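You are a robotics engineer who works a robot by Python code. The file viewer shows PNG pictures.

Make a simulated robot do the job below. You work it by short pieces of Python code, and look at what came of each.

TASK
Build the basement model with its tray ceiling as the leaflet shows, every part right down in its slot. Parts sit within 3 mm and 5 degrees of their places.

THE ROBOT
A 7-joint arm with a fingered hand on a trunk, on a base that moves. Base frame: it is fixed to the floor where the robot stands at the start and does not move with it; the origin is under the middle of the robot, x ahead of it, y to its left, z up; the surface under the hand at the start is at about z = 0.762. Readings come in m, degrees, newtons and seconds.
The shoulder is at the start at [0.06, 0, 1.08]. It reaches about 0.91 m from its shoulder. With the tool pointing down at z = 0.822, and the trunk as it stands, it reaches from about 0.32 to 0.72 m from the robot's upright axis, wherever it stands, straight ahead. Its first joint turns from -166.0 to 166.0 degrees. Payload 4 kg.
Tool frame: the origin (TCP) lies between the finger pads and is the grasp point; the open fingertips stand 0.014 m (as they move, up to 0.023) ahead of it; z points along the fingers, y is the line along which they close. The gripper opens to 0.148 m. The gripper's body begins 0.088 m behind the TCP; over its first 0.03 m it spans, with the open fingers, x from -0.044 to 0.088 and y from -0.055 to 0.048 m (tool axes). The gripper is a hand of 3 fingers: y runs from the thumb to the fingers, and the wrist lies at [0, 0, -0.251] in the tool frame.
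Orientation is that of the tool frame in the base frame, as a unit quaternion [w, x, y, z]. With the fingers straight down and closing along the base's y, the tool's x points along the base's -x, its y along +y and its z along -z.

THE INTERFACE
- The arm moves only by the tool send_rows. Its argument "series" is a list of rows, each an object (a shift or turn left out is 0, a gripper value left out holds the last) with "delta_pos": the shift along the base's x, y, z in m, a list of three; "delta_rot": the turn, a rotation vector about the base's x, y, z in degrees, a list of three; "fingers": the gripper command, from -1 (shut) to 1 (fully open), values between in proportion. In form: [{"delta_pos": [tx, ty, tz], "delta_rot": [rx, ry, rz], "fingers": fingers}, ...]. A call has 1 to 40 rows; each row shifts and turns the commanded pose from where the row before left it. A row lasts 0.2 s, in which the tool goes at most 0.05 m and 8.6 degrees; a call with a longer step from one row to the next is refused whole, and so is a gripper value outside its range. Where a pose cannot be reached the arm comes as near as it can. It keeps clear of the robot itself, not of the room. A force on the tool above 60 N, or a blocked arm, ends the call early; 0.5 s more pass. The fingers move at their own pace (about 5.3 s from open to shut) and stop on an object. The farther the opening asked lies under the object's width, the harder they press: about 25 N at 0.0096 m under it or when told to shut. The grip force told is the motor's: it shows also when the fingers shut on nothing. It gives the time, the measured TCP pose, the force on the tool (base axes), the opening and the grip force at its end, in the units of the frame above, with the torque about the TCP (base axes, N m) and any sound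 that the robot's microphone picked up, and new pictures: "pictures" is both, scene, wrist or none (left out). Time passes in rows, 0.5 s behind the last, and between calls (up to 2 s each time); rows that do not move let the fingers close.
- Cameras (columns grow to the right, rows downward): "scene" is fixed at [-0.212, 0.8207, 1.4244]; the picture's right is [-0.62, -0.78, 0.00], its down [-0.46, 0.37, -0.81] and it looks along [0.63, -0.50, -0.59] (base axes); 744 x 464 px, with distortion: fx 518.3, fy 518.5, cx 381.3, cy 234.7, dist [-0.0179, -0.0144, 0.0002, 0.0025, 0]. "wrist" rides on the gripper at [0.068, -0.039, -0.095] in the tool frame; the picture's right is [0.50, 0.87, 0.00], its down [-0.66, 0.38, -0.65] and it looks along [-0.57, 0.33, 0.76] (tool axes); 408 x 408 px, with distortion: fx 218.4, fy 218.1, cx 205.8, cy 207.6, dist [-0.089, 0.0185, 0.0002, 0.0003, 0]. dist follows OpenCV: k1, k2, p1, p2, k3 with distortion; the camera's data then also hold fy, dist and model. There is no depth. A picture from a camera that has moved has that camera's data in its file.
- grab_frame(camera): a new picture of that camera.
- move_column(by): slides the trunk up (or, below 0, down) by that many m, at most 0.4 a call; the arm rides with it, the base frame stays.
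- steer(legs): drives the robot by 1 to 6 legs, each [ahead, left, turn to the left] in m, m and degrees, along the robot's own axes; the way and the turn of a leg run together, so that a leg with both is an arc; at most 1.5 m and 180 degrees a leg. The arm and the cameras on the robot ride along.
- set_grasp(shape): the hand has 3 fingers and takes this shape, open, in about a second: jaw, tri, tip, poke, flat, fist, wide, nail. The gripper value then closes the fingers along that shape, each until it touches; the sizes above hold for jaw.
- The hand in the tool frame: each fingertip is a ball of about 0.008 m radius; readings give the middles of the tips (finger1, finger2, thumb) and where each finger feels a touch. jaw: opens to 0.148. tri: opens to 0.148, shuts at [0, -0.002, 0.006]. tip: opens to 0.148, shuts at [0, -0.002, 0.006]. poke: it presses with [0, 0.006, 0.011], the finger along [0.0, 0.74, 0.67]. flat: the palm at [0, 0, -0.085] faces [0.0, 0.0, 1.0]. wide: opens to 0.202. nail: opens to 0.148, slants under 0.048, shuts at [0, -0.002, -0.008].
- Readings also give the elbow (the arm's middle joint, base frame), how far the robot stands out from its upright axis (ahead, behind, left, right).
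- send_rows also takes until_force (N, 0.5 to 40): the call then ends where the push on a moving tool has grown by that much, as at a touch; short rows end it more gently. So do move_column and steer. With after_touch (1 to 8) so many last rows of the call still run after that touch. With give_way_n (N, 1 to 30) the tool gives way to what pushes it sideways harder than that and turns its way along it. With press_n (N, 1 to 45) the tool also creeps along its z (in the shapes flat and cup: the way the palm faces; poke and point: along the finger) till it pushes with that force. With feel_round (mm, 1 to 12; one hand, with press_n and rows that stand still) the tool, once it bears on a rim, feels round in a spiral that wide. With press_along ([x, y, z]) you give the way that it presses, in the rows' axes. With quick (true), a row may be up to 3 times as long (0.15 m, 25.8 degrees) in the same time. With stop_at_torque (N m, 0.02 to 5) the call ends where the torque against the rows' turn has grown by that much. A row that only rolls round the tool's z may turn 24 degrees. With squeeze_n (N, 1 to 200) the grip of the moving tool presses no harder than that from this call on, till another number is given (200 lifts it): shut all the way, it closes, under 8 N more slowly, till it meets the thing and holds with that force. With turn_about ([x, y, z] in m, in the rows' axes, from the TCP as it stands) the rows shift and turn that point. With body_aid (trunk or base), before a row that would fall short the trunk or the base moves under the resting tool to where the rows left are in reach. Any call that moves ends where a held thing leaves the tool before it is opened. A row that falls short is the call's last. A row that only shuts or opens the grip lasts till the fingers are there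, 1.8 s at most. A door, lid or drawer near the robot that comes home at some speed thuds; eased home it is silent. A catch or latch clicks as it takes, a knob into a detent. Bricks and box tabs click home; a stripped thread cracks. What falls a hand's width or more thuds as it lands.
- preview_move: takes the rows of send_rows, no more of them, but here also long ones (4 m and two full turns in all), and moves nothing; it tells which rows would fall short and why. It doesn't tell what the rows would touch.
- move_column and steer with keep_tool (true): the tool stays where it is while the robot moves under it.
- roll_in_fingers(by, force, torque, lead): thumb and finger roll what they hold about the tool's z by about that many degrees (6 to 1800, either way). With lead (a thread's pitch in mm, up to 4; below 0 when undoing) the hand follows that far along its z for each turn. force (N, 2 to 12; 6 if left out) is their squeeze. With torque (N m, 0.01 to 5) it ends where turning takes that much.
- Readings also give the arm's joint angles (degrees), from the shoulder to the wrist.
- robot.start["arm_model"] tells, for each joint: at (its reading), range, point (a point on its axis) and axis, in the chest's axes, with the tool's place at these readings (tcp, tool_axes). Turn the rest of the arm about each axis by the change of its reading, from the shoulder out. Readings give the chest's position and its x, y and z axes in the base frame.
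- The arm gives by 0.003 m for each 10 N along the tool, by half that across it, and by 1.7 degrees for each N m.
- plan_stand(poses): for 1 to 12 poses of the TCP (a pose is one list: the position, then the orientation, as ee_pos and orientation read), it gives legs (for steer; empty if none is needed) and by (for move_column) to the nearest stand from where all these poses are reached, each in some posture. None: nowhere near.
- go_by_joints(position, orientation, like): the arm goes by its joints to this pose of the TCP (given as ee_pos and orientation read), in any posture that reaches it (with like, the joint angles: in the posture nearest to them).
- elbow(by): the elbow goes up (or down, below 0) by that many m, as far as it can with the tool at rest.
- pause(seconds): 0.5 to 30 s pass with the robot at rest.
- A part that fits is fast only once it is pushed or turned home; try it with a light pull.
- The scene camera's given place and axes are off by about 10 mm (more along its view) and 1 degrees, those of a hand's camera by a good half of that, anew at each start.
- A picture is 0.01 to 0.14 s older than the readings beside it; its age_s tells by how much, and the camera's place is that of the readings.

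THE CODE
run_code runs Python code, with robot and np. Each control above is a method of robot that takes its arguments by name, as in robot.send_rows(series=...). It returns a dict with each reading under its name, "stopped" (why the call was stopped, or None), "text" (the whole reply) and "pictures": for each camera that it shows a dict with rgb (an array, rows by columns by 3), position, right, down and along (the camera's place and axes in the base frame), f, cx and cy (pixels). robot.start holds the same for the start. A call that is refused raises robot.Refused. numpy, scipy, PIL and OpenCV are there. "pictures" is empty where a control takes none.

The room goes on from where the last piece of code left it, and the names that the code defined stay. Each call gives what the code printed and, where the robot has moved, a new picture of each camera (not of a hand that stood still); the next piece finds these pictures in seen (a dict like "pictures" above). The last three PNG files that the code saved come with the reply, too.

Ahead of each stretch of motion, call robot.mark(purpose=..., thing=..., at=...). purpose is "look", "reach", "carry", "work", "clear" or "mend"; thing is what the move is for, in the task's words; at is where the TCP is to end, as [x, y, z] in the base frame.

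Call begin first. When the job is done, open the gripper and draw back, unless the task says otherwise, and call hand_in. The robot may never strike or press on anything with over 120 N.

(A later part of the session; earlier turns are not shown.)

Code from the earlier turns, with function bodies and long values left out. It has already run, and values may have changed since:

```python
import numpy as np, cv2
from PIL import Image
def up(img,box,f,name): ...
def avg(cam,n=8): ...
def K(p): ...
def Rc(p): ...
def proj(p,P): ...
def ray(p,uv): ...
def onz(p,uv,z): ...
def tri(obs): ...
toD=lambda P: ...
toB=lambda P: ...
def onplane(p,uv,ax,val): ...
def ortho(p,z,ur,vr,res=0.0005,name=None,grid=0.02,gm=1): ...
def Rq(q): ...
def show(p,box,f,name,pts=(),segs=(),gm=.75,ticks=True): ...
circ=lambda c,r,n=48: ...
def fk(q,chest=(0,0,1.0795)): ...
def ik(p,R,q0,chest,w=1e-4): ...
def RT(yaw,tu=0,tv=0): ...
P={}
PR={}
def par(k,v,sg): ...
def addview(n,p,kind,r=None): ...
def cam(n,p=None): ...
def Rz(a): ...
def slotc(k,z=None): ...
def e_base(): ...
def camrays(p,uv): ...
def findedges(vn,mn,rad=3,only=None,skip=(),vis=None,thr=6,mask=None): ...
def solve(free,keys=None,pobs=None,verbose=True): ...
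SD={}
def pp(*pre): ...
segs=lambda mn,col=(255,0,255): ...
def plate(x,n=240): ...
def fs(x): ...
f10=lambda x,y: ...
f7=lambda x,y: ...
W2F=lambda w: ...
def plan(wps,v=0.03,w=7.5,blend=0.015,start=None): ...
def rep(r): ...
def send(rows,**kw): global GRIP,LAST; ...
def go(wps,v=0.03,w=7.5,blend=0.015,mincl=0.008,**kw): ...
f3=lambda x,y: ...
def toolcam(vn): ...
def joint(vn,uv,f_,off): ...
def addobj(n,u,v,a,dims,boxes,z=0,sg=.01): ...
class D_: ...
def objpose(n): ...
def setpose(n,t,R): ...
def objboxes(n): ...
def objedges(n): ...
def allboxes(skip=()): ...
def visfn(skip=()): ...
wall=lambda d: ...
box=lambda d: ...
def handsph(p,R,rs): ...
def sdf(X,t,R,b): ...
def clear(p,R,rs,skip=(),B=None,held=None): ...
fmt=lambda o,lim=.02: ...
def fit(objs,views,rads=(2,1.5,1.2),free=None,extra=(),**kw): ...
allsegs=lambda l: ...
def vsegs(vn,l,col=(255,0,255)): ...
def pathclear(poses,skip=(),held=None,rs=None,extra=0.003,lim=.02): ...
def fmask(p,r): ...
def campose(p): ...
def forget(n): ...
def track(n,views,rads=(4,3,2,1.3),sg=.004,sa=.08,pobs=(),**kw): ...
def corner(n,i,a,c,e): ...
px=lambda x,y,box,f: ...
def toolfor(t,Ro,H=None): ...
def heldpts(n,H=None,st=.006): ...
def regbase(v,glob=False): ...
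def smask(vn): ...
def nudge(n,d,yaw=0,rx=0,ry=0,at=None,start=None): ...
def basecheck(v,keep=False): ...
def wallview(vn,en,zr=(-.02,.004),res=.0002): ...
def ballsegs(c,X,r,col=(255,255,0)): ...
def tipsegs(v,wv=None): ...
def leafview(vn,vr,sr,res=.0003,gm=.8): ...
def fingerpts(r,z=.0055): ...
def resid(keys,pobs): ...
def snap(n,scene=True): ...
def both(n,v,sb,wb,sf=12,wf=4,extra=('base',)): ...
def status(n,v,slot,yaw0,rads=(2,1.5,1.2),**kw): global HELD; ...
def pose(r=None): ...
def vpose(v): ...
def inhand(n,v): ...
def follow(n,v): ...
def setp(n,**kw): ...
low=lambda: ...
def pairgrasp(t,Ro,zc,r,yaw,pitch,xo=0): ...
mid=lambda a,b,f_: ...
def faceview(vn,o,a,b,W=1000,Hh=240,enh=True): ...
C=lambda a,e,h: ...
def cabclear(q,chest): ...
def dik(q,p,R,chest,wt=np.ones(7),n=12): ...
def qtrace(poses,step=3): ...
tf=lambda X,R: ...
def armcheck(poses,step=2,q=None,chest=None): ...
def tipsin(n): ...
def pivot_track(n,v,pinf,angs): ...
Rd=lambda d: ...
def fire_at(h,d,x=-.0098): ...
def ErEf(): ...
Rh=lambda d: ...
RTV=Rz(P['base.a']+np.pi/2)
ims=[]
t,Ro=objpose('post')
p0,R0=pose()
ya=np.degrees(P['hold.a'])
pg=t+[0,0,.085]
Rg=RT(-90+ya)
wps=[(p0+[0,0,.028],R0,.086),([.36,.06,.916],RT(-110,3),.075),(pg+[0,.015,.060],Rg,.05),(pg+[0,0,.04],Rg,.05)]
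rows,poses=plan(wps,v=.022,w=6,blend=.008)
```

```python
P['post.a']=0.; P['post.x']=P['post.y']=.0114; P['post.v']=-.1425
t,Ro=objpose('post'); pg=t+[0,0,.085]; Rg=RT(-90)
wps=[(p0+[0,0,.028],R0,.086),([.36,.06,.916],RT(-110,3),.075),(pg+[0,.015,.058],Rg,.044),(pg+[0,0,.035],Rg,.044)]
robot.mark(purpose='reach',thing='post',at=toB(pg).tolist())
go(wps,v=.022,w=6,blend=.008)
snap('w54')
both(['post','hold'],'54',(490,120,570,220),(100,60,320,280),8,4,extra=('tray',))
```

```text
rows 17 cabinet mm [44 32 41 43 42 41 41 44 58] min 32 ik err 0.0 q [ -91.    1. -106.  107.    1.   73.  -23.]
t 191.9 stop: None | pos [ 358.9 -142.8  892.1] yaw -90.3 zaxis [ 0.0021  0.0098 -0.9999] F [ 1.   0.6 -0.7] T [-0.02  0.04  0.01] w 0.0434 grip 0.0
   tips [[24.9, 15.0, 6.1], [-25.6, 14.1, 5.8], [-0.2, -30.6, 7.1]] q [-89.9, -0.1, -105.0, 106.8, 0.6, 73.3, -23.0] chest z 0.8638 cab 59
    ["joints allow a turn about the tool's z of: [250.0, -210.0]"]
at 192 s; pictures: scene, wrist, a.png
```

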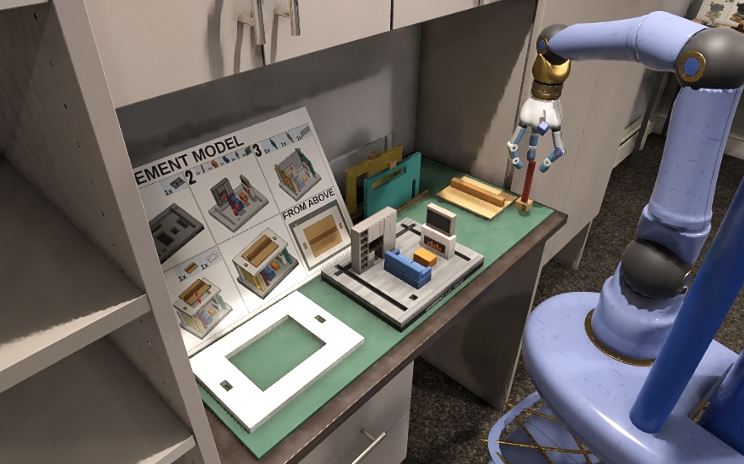

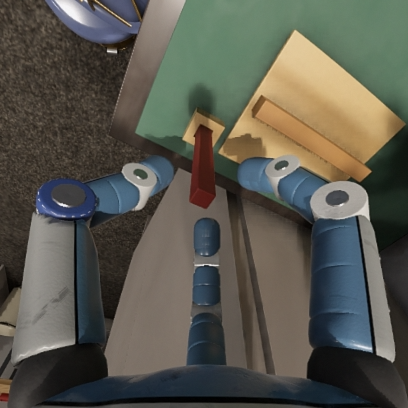

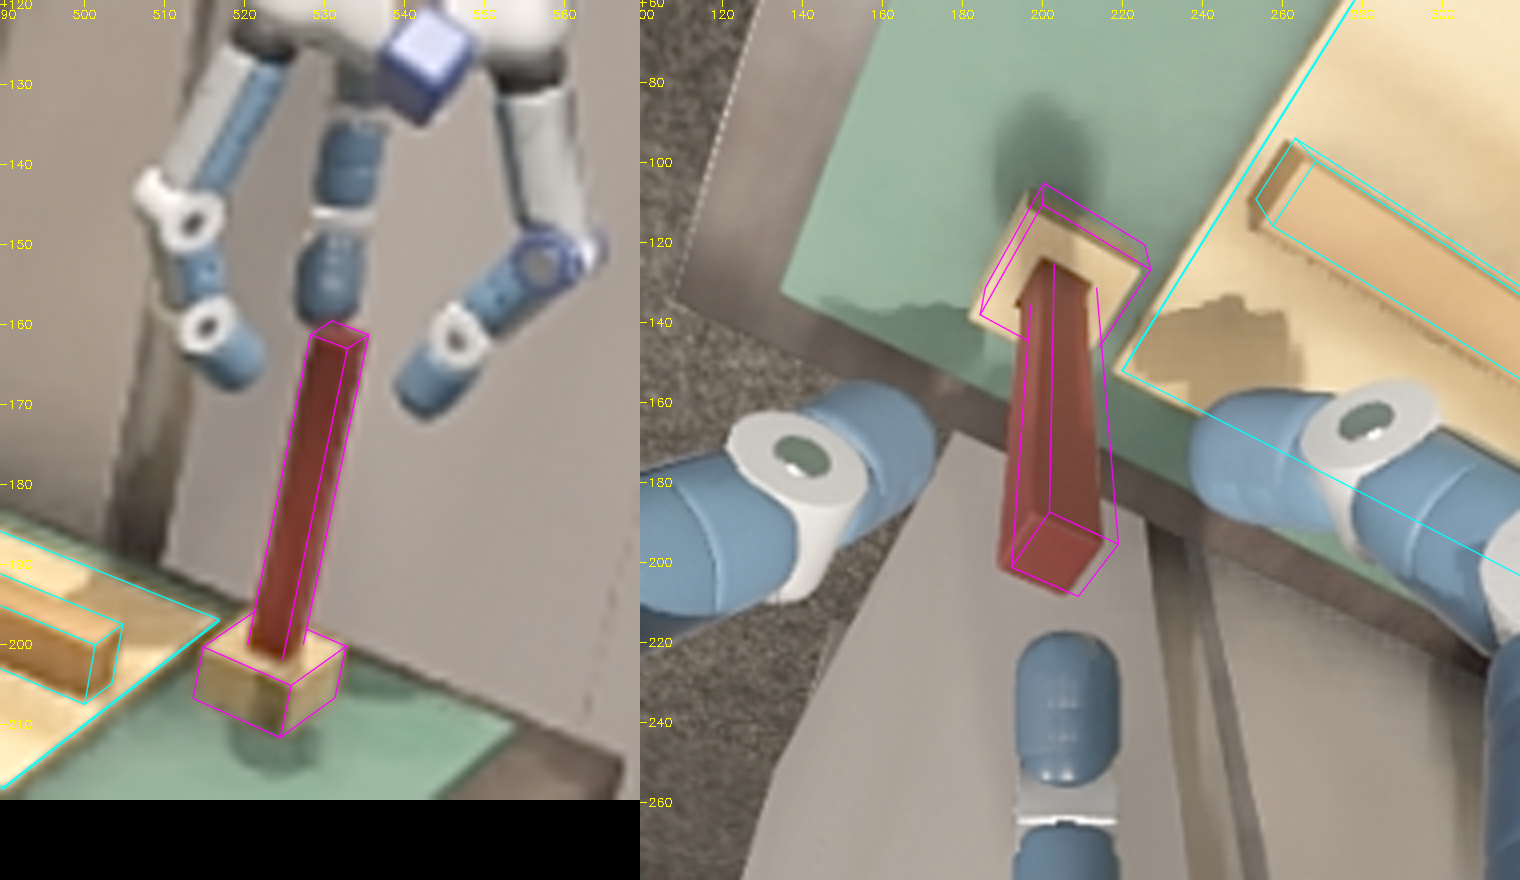

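```python
for k,s_ in dict(u=.003,v=.003,a=.1,x=.001,y=.001,h=.0003).items(): PR['post.'+k]=(P['post.'+k],s_)
fit(['post'],['w54'],(5,3,2,1.2)); pp('post'); forget('post')
both(['post'],'54',(490,120,570,220),(150,100,260,220),8,7,extra=())
t,Ro=objpose('post'); pv,Rv=vpose('w54'); print(np.round(Rv.T@(t+[0,0,.118]-pv)*1000,1), pv, pose()[0])
```

```text
n 50 median px 0.08757589272043163
post.u 356.4±0.2; post.v -143.7±0.3; post.a 21.7±23.2; post.z 0.0±0.0; post.rx 0.0±0.0; post.ry 0.0±0.0; post.x 11.6±0.2; post.y 11.4±0.4; post.h 117.9±0.3
[-1.8 -2.7  2.8] [ 0.3591 -0.1419  0.8923] [ 0.3591 -0.1419  0.8923]
at 192 s; pictures: a.png
```

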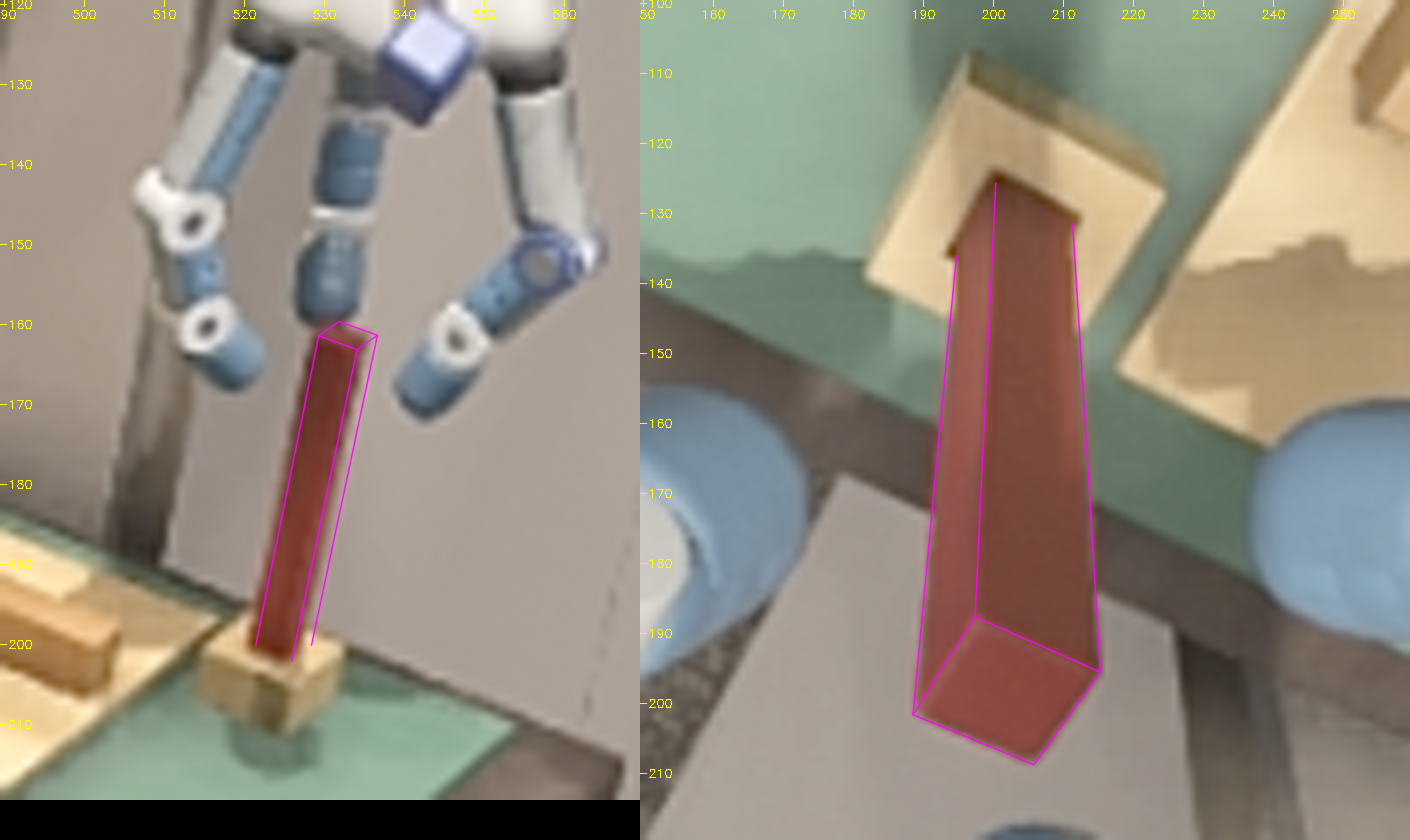

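```python
P['post.y']=P['post.x']=.0116
pg=t+[.001,0,.085]; Rg=RT(-89.2)
rows,poses=plan([(pg,Rg,.026)],v=.01)
send(rows+[{'fingers':-1}],squeeze_n=8)
snap('w55'); track('post',['w55'],(6,4,3,2,1.3),sg=.002); HELD=inhand('post','w55'); tipsin('post')
both(['post'],'55',(490,130,570,230),(130,90,290,290),8,4,extra=())
```

```text
t 194.8 stop: None | pos [ 357.8 -144.6  854.9] yaw -89.2 zaxis [ 0.0013 -0.0015 -1.    ] F [ 0.5 -0.3 -0.2] T [ 0.03  0.03 -0.01] w 0.011 grip 8.0
   tips [[10.7, 4.6, 6.0], [-11.2, 6.1, 5.6], [0.6, -12.6, 5.0]] q [-91.4, -4.5, -103.5, 112.2, -4.9, 66.7, -19.0] chest z 0.8638 cab 90
    ['touch: [[0.005, 0.0048, 0.0061], [-0.0073, 0.0063, 0.0058], [0.0003, -0.0063, 0.0049]]', "joints allow a turn about the tool's z of: [190.0, -210.0]"]
n 23 median px 0.048582939027721095
post pos [ 356.8 -144.3  771.5] yaw,rx,ry [-0.42  2.19  1.61] sd [0.95 1.43 2.   1.87 2.73 1.78]
in hand [ 0.4 -1.5 83. ]
tips in part [[3.5, 13.7, 76.6], [5.4, -8.1, 78.0], [-13.5, 3.3, 77.5]]
at 195 s; pictures: scene, wrist, a.png
```

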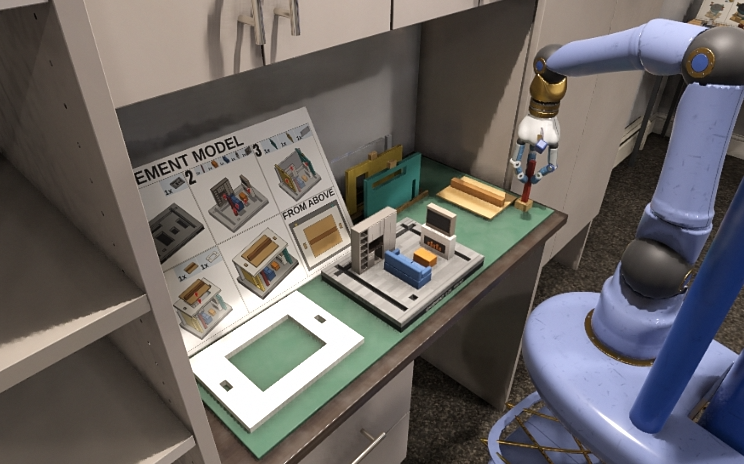

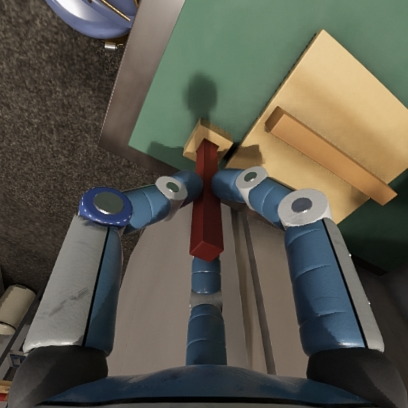

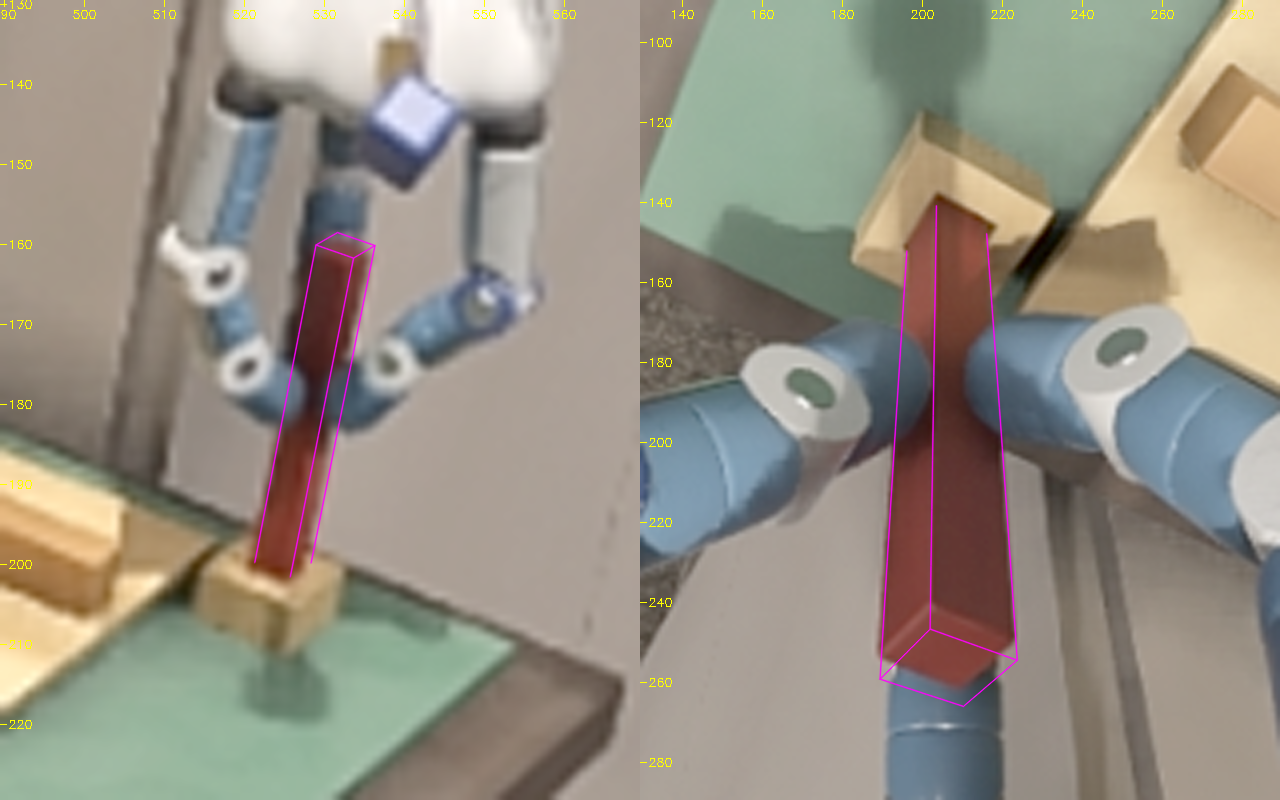

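```python
setpose('post',np.array([.357,-.144,.7715]),Rz(0))
po=[('w55',corner('post',0,0,1,1),(202,240),.7),('w55',corner('post',0,1,1,1),(222.7,249),.7),('w55',corner('post',0,1,0,1),(209.3,260.5),.7),('w55',corner('post',0,0,0,1),(188.8,253.3),.7)]
track('post',['w55','s55'],(2,1.3),sg=.001,sa=.03,pobs=po); HELD=inhand('post','w55')
RP=Rz(P['base.a']); ph,Rh_=toolfor(slotc('post')+[0,0,.010],RP); p0,R0=pose()
wps=[(p0+[0,0,.036],R0),([.325,-.05,.915],Rh_),([.316,.2,.928],Rh_),(ph+[-.002,0,.03],Rh_),(ph,Rh_)]
rows,poses=plan(wps,v=.022,blend=.008); pathclear(poses,skip=('post','hold'),held=heldpts('post'),rs=.013,lim=.03); qtrace(poses,3)
for p,R,_ in poses[:4]: print(np.round((p-p0)*1000,1))
```

```text
n 52 median px 0.31989529738863487
post pos [ 357.6 -144.8  770.1] yaw,rx,ry [-0.18  0.27  0.11] sd [0.49 0.77 0.8  1.13 0.85 0.56]
in hand [-0.1 -0.7 84.3]
clear: room:held@0 0.7 sofa:held@22 4.7 plate:held@25 10.0 tray:held@0 19.0 tv:held@16 23.4
2 [ -88.    6. -107.  108.    6.   73.  -29.] 0.0 elbow [0.07 0.01 1.2 ] wrist [ 0.35 -0.13  1.14] cab 60
5 [ -99.   21. -120.  112.   18.   79.  -36.] 0.0 elbow [0.06 0.1  1.19] wrist [ 0.33 -0.08  1.16] cab 58
8 [-106.   29. -124.  114.   24.   84.  -34.] 0.0 elbow [0.04 0.15 1.17] wrist [ 0.32 -0.02  1.17] cab 58
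11 [-111.   35. -122.  113.   29.   87.  -28.] 0.0 elbow [0.02 0.18 1.15] wrist [0.32 0.05 1.17] cab 57
14 [-114.   40. -119.  110.   33.   91.  -21.] 0.0 elbow [0.01 0.2  1.14] wrist [0.32 0.11 1.17] cab 56
17 [-115.   43. -115.  105.   38.   95.  -13.] 0.0 elbow [-0.    0.21  1.12] wrist [0.32 0.17 1.18] cab 56
20 [-114.   46. -109.   98.   43.   97.   -5.] 0.0 elbow [-0.    0.23  1.11] wrist [0.32 0.24 1.18] cab 55
23 [-111.   49. -103.   91.   48.   99.    1.] 0.0 elbow [0.01 0.25 1.09] wrist [0.32 0.29 1.16] cab 60
25 [-111.   51. -102.   95.   49.   96.    0.] 0.0 elbow [0.01 0.25 1.08] wrist [0.33 0.29 1.14] cab 78
[-0.   0.   8.4]
[-0.1  0.3 24.9]
[-3.4  9.6 38.1]
[-10.   28.4  43.4]
at 195 s; pictures: none, as the robot has not moved
```

```python
wps=[(p0+[0,0,.044],R0),([.322,-.05,.918],Rh_),([.312,.2,.93],Rh_),(ph+[-.005,.002,.036],Rh_),(ph,Rh_)]
rows,poses=plan(wps,v=.022,blend=.008); pathclear(poses,skip=('post','hold'),held=heldpts('post'),rs=.013,lim=.03)
robot.mark(purpose='carry',thing='post',at=toB(ph-[0,0,.02]).tolist())
go(wps,v=.022,blend=.008)
status('post','56','post',0,rads=(3,2,1.5,1.2)); tipsin('post')
both(['post'],'56',(370,210,460,310),(130,90,290,290),8,4)
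```

```text
clear: room:held@0 0.7 plate:held@25 10.0 sofa:held@22 10.5 tray:held@0 19.0 tv:held@16 27.1
rows 26 cabinet mm [82 55 54 56 57 57 57 57 57 57 55 53 71] min 54 ik err 0.0 q [-111.   52. -103.   95.   50.   97.   -0.]
t 200.4 stop: None | pos [325.7 290.  888.2] yaw -88.3 zaxis [ 0.0009 -0.01   -0.9999] F [-0.6 -0.2 -0.3] T [ 0.    0.02 -0.04] w 0.0106 grip 8.6
   tips [[11.2, 5.8, 6.3], [-12.2, 6.9, 5.8], [0.6, -12.6, 5.0]] q [-110.8, 51.8, -102.4, 94.8, 50.0, 96.7, -0.4] chest z 0.8642 cab 78
    ['touch: [[0.0049, 0.0049, 0.0057], [-0.0066, 0.0059, 0.0061], [-0.0001, -0.0064, 0.005]]', "joints allow a turn about the tool's z of: [180.0, -200.0]"]
w56.tx -0.2±0.2; w56.rx -0.5±0.9; w56.ty -0.9±0.3; w56.ry -1.9±0.9; w56.tz -0.6±0.2; w56.rz -1.0±0.8
n 62 median px 0.11760776712304893
post pos [325.4 290.9 806.6] yaw,rx,ry [0.11 1.29 1.26] sd [0.33 0.47 0.94 1.29 0.49 0.35]
in hand [ 1.6 -1.7 82.3]
   ERR mm [-1.04  1.2  11.75] yaw -0.53 tool [327.1 290.2 888.9]
tips in part [[5.5, 12.4, 75.7], [7.2, -11.0, 77.1], [-12.7, 1.3, 77.0]]
at 200 s; pictures: scene, wrist, a.png
```

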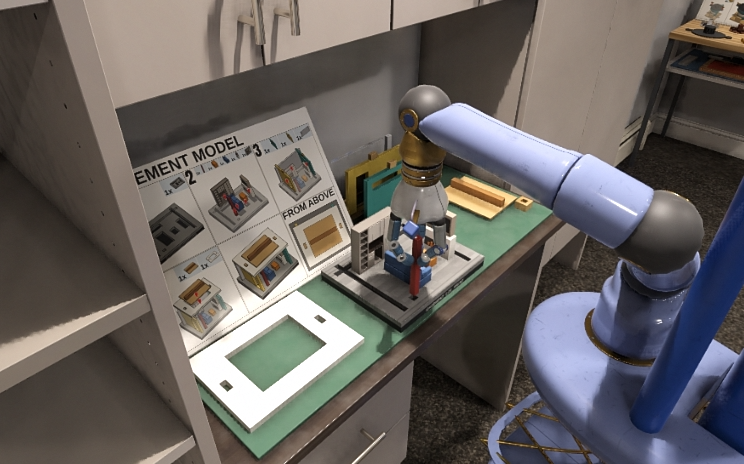

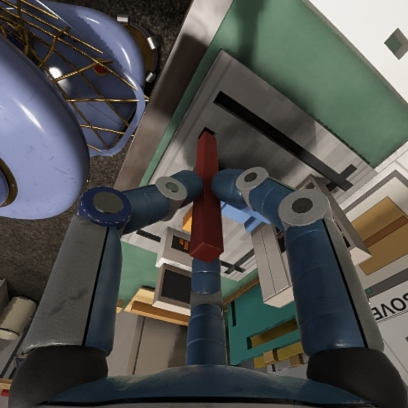

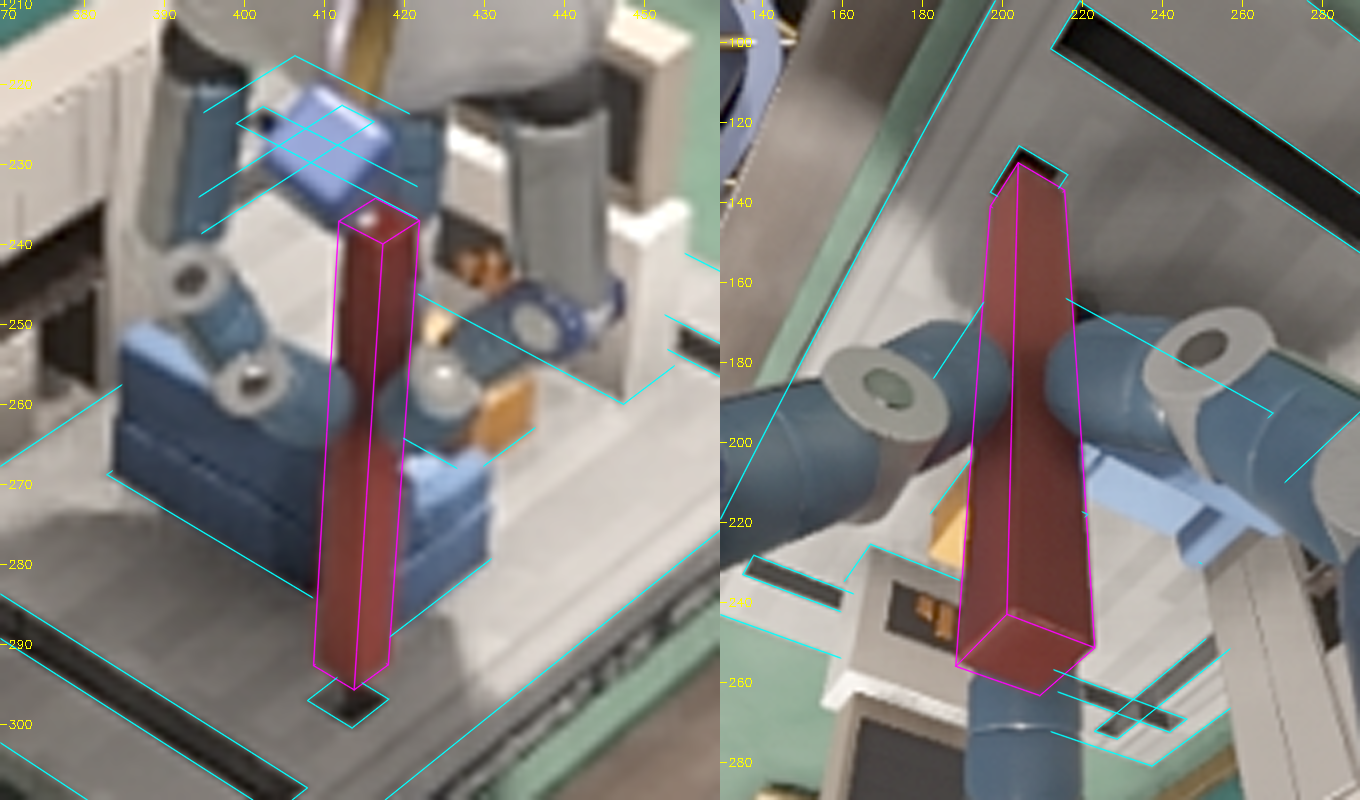

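```python
go([toolfor(slotc('post')+[0,0,.0028],RP)],v=.004)
status('post','57','post',0)
both(['post'],'57',(395,270,435,310),(180,110,240,170),18,12)
```

```text
rows 5 cabinet mm [78 84 88] min 79 ik err 0.0 q [-112.   53. -102.   96.   50.   95.   -1.]
t 202.3 stop: None | pos [323.9 292.8 879.6] yaw -87.8 zaxis [ 0.0184 -0.0292 -0.9994] F [-0.1  0.   0.9] T [0.01 0.01 0.02] w 0.0109 grip 8.0
   tips [[11.2, 5.8, 6.3], [-12.2, 6.9, 5.8], [0.6, -12.6, 5.0]] q [-113.2, 30.7, -81.9, 95.9, 28.7, 80.4, 17.4] chest z 0.8642 cab 89
    ['touch: [[0.0045, 0.0056, 0.0069], [-0.0073, 0.0063, 0.0059], [-0.0002, -0.0049, 0.0052]]', "joints allow a turn about the tool's z of: [30.0, -210.0]"]
w57.tx 0.5±0.2; w57.rx 0.2±0.9; w57.ty 0.2±0.3; w57.ry 0.1±0.9; w57.tz 1.4±0.2; w57.rz 0.3±0.8
n 62 median px 0.12945389329553542
post pos [325.5 290.5 795.2] yaw,rx,ry [0.41 0.01 0.68] sd [0.37 0.55 0.99 1.28 0.54 0.4 ]
in hand [ 0.2 -0.7 85.7]
   ERR mm [-1.    0.86  0.31] yaw -0.23 tool [324.6 293.  880.8]
at 202 s; pictures: scene, wrist, a.png
```

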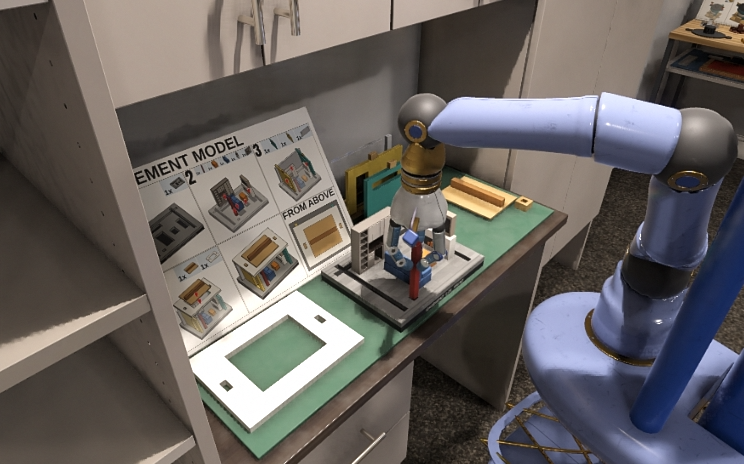

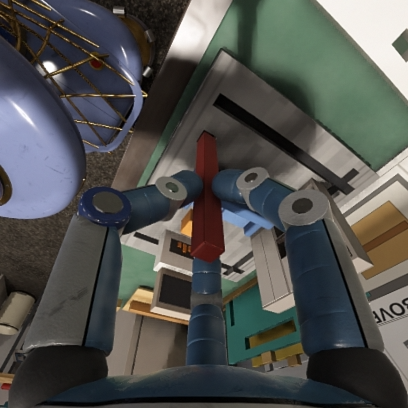

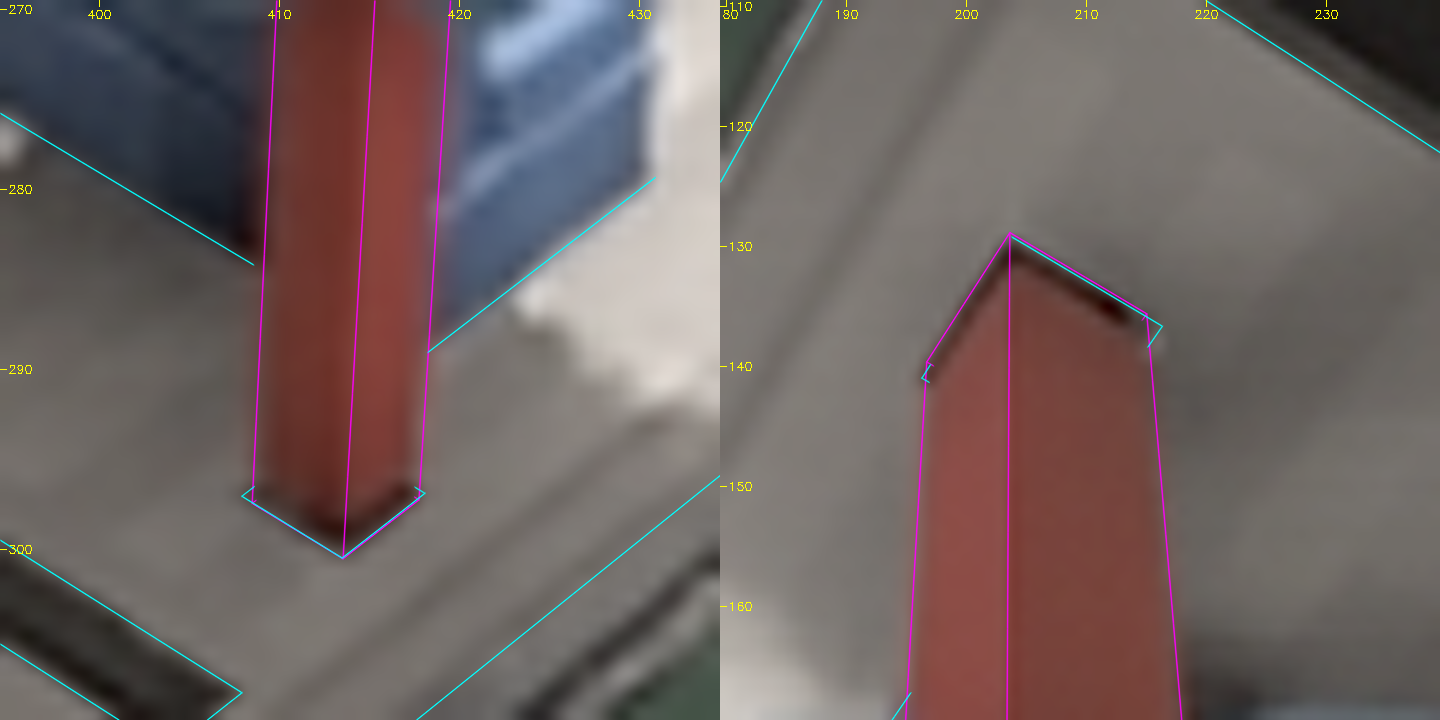

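```python
P.update({'post.u':.3254,'post.v':.2909,'post.z':.8066,'post.a':np.radians(.11),'post.rx':np.radians(1.29),'post.ry':np.radians(1.26)})
HELD=H56=inhand('post','w56'); follow('post','w57'); print((objpose('post')[0]-slotc('post'))*1000)
track('post',['w57','s57'],(1.5,1.2),sg=.001,skip=['0.z0']); print((objpose('post')[0]-slotc('post'))*1000); inhand('post','w57')
both(['post'],'57',(395,270,435,310),(180,110,240,170),18,12)
a=show(cam('w56'),(180,115,240,275),6,None); b=show(cam('w57'),(180,115,240,275),6,None); Image.fromarray(np.hstack([a,b,np.clip(128+2*(a.astype(int)-b),0,255).astype(np.uint8)])).save('b.png')
```

```text
in hand [  -6.7   -1.3 -689.2]
[-16.2674  18.2226 774.8799]
numpy/_core/fromnumeric.py:3860: RuntimeWarning: Mean of empty slice.
  return _methods._mean(a, axis=axis, dtype=dtype,
numpy/_core/_methods.py:144: RuntimeWarning: invalid value encountered in scalar divide
  ret = ret.dtype.type(ret / rcount)
n 0 median px nan
post pos [ 310.2  307.9 1569.7] yaw,rx,ry [0.61 0.1  0.22] sd [1.   1.   1.   4.58 4.58 4.58]
[-16.2674  18.2226 774.8799]
in hand [  -6.7   -1.3 -689.2]
at 202 s; pictures: a.png, b.png
```

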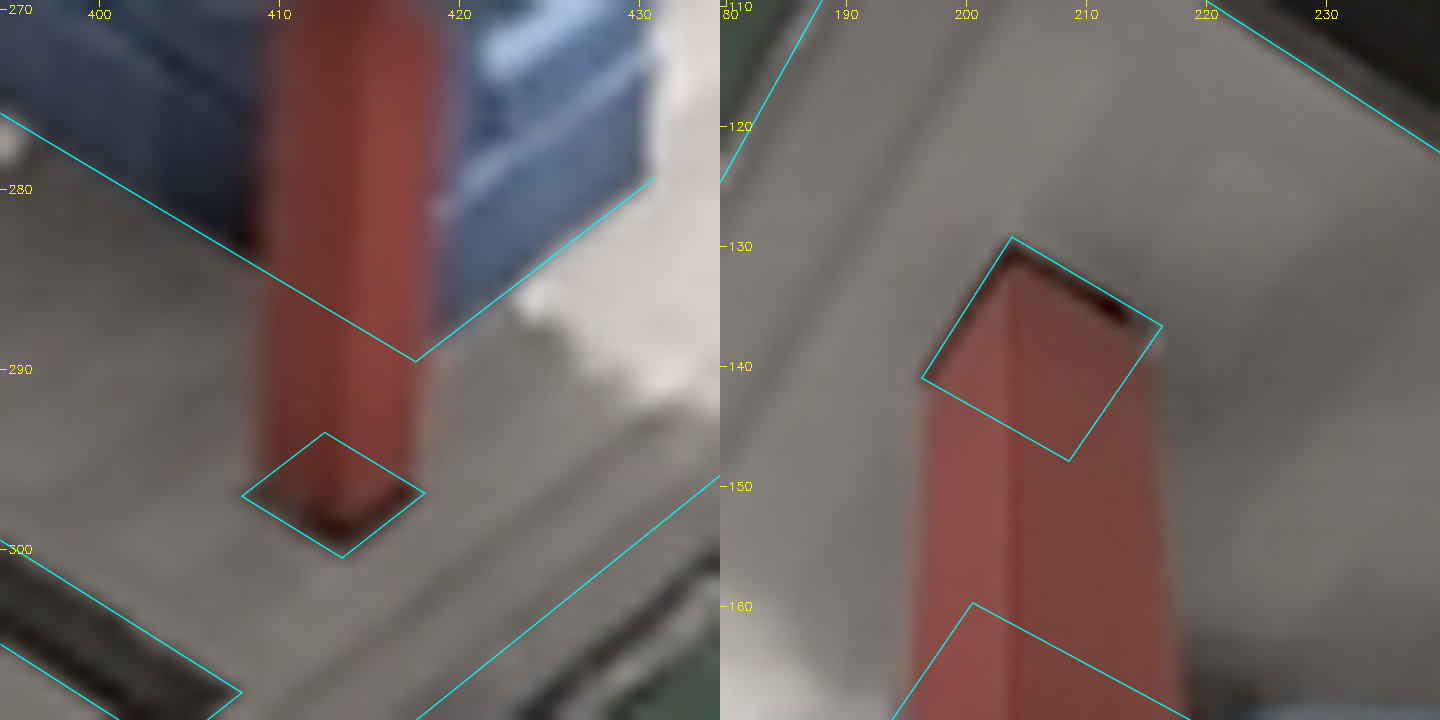

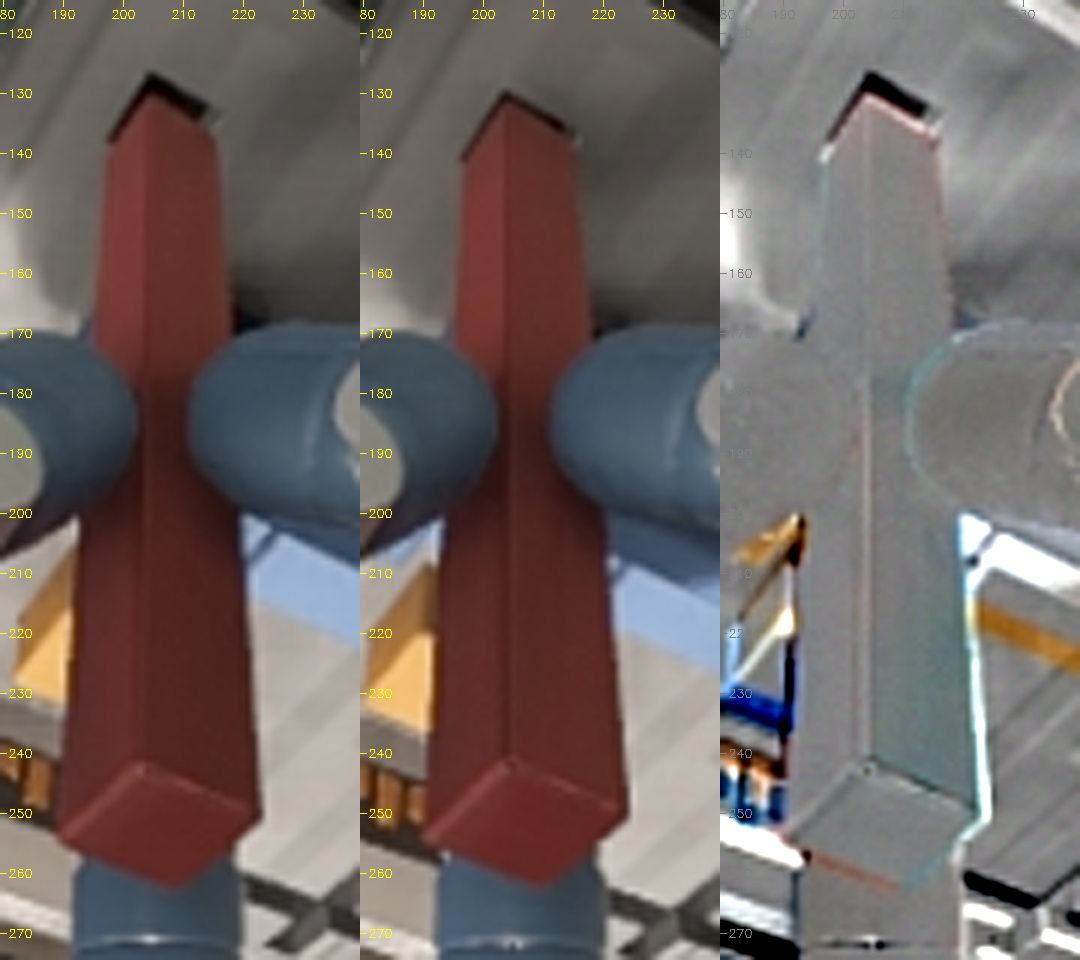

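```python
setpose('post',slotc('post')+[0,0,.003],RP)
po=[('w57',corner('post',0,0,1,0),(203.5,131.2),.4),('w57',corner('post',0,1,1,0),(214.9,138),.7),('w57',corner('post',0,0,0,0),(196.6,141.6),.7),('s57',corner('post',0,0,1,0),(413.6,298.0),.4),
    ('w57',corner('post',0,0,1,1),(202.3,241),.7),('w57',corner('post',0,1,1,1),(224,249.5),.7),('w57',corner('post',0,1,0,1),(210.5,263),.7),('w57',corner('post',0,0,0,1),(189.3,254.3),.7)]
track('post',['w57','s57'],(1.0,),sg=.002,pobs=po,skip=['0.z0']); print((objpose('post')[0]-slotc('post'))*1000)
ks=['post.'+k for k in ('u','v','z','a','rx','ry')]
for v in ('w57','s57'): findedges(v,'post',1.2,vis=visfn(),skip=['0.z0'])
solve(ks,[('w57','post'),('s57','post')],po); print((objpose('post')[0]-slotc('post'))*1000,np.degrees([P[k] for k in ks[3:]]),[SD[k] for k in ks]); forget('post'); HELD=inhand('post','w57')
both(['post'],'57',(395,230,435,310),(180,110,240,270),12,6)
```

```text
n 45 median px 0.1307754794025688
post pos [326.1 289.9 797.9] yaw,rx,ry [ 0.33 -0.87 -0.1 ] sd [0.89 1.25 2.   1.43 2.11 1.65]
[-0.3453  0.1988  3.0359]
n 67 median px 0.12972691111795243
[-0.5482  0.427   3.8212] [ 0.3425 -1.0139 -0.2022] [np.float64(0.0002803565268650314), np.float64(0.00037631258180887653), np.float64(0.0008360551990760946), np.float64(0.015203362233302634), np.float64(0.005941155200280716), np.float64(0.004154117522996809)]
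in hand [-0.4 -0.2 82.2]
at 202 s; pictures: a.png
```

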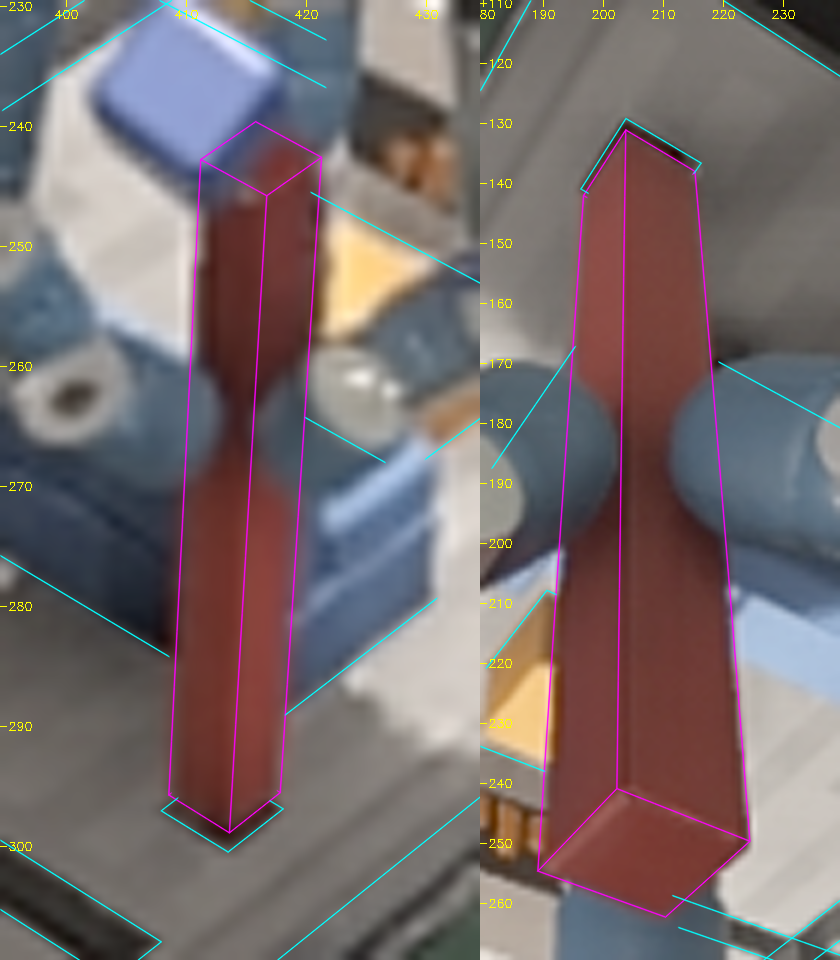

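```python
go([nudge('post',[.35,-.25,-2.5],.2,.5),nudge('post',[.35,-.25,-15.5],.2,.5)],v=.003,blend=0,until_force=2.5)
status('post','58','post',0,rads=(3,2,1.2),skip=['0.z0']); tipsin('post')
both(['post'],'58',(395,230,435,310),(180,110,240,280),12,6)
```

```text
rows 8 cabinet mm [ 88  92  96 100] min 89 ik err 0.0 q [-113.   31.  -81.   98.   30.   78.   16.]
t 204.4 stop: stopped in row 8: the force on the tool changed by as much as was asked; the commanded pose now lies on the row's line, as far along as the tool got | pos [325.2 291.  866.9] yaw -87.3 zaxis [ 0.0244 -0.0238 -0.9994] F [-0.2  0.8  1.6] T [-0.02 -0.03  0.02] w 0.0117 grip 7.9
   tips [[11.2, 5.8, 6.3], [-12.2, 6.9, 5.8], [0.6, -12.6, 5.0]] q [-113.5, 30.7, -81.4, 98.2, 29.1, 77.6, 16.5] chest z 0.8641 cab 101
    ['touch: [[0.0051, 0.0061, 0.0066], [-0.0067, 0.0064, 0.0059], [-0.0011, -0.0066, 0.0049]]', "joints allow a turn about the tool's z of: [30.0, -210.0]", "stopped in row 8: the force on the tool changed by as much as was asked; the commanded pose now lies on the row's line, as far along as the tool got"]
w58.tx 0.3±0.2; w58.rx 0.5±0.9; w58.ty 0.1±0.2; w58.ry 1.3±0.9; w58.tz 0.4±0.2; w58.rz 0.8±0.8
n 50 median px 0.14310997103941087
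post pos [327.1 288.7 785.6] yaw,rx,ry [-0.69 -0.68 -0.89] sd [1.14 1.66 4.   1.46 2.71 1.95]
in hand [-0.5 -0.4 81.9]
   ERR mm [ 0.63 -0.95 -9.27] yaw -1.34 tool [325.3 291.5 867.5]
tips in part [[4.6, 13.2, 75.5], [7.1, -10.1, 76.4], [-13.1, 1.6, 76.8]]
at 204 s; pictures: scene, wrist, a.png
```

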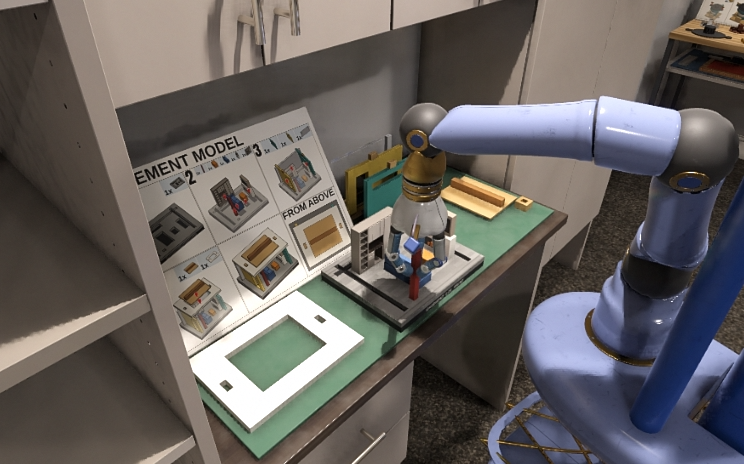

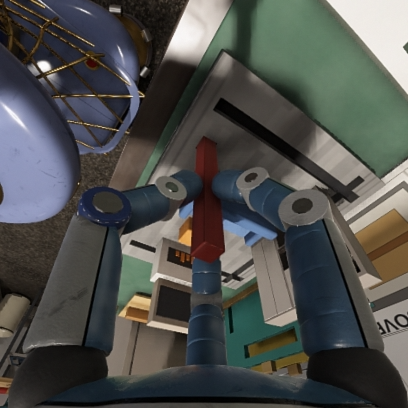

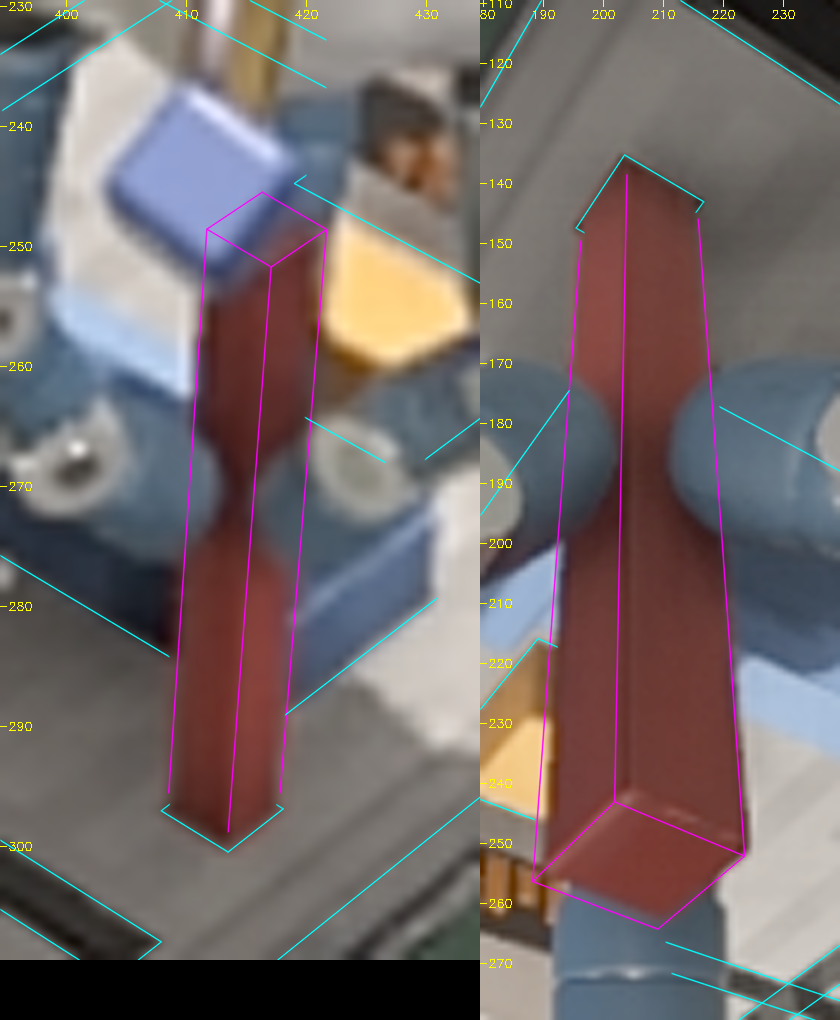

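```python
robot.mark(purpose='clear',thing='post',at=toB(pose()[0]).tolist())
send([{'fingers':W2F(.042)}])
snap('w59'); regbase('w59'); setpose('post',slotc('post')-[0,0,.01],RP); track('post',['w59','s59'],(4,3,2,1.3),sg=.001,skip=['0.z0'])
both(['post'],'59',(395,230,435,310),(170,110,250,280),12,6)
```

```text
t 205.8 stop: None | pos [325.2 291.  866.6] yaw -87.3 zaxis [ 0.0244 -0.0238 -0.9994] F [ 1.  -0.3 -0.2] T [-0.03 -0.05 -0.01] w 0.0405 grip 0.1
   tips [[24.5, 14.2, 6.0], [-24.6, 14.8, 6.2], [0.2, -29.0, 5.7]] q [-113.5, 30.7, -81.4, 98.3, 29.1, 77.6, 16.5] chest z 0.8642 cab 101
    ['mean force: [0.05, -0.19, 0.62]', "joints allow a turn about the tool's z of: [30.0, -210.0]"]
w59.tx 0.5±0.2; w59.rx 0.7±0.9; w59.ty 0.1±0.3; w59.ry 1.5±0.9; w59.tz 0.6±0.2; w59.rz 0.5±0.9
n 62 median px 0.12676972010190138
post pos [326.6 289.5 784.8] yaw,rx,ry [-0.4   0.37  0.03] sd [0.54 0.77 0.86 1.13 0.71 0.46]
at 206 s; pictures: scene, wrist, a.png
```

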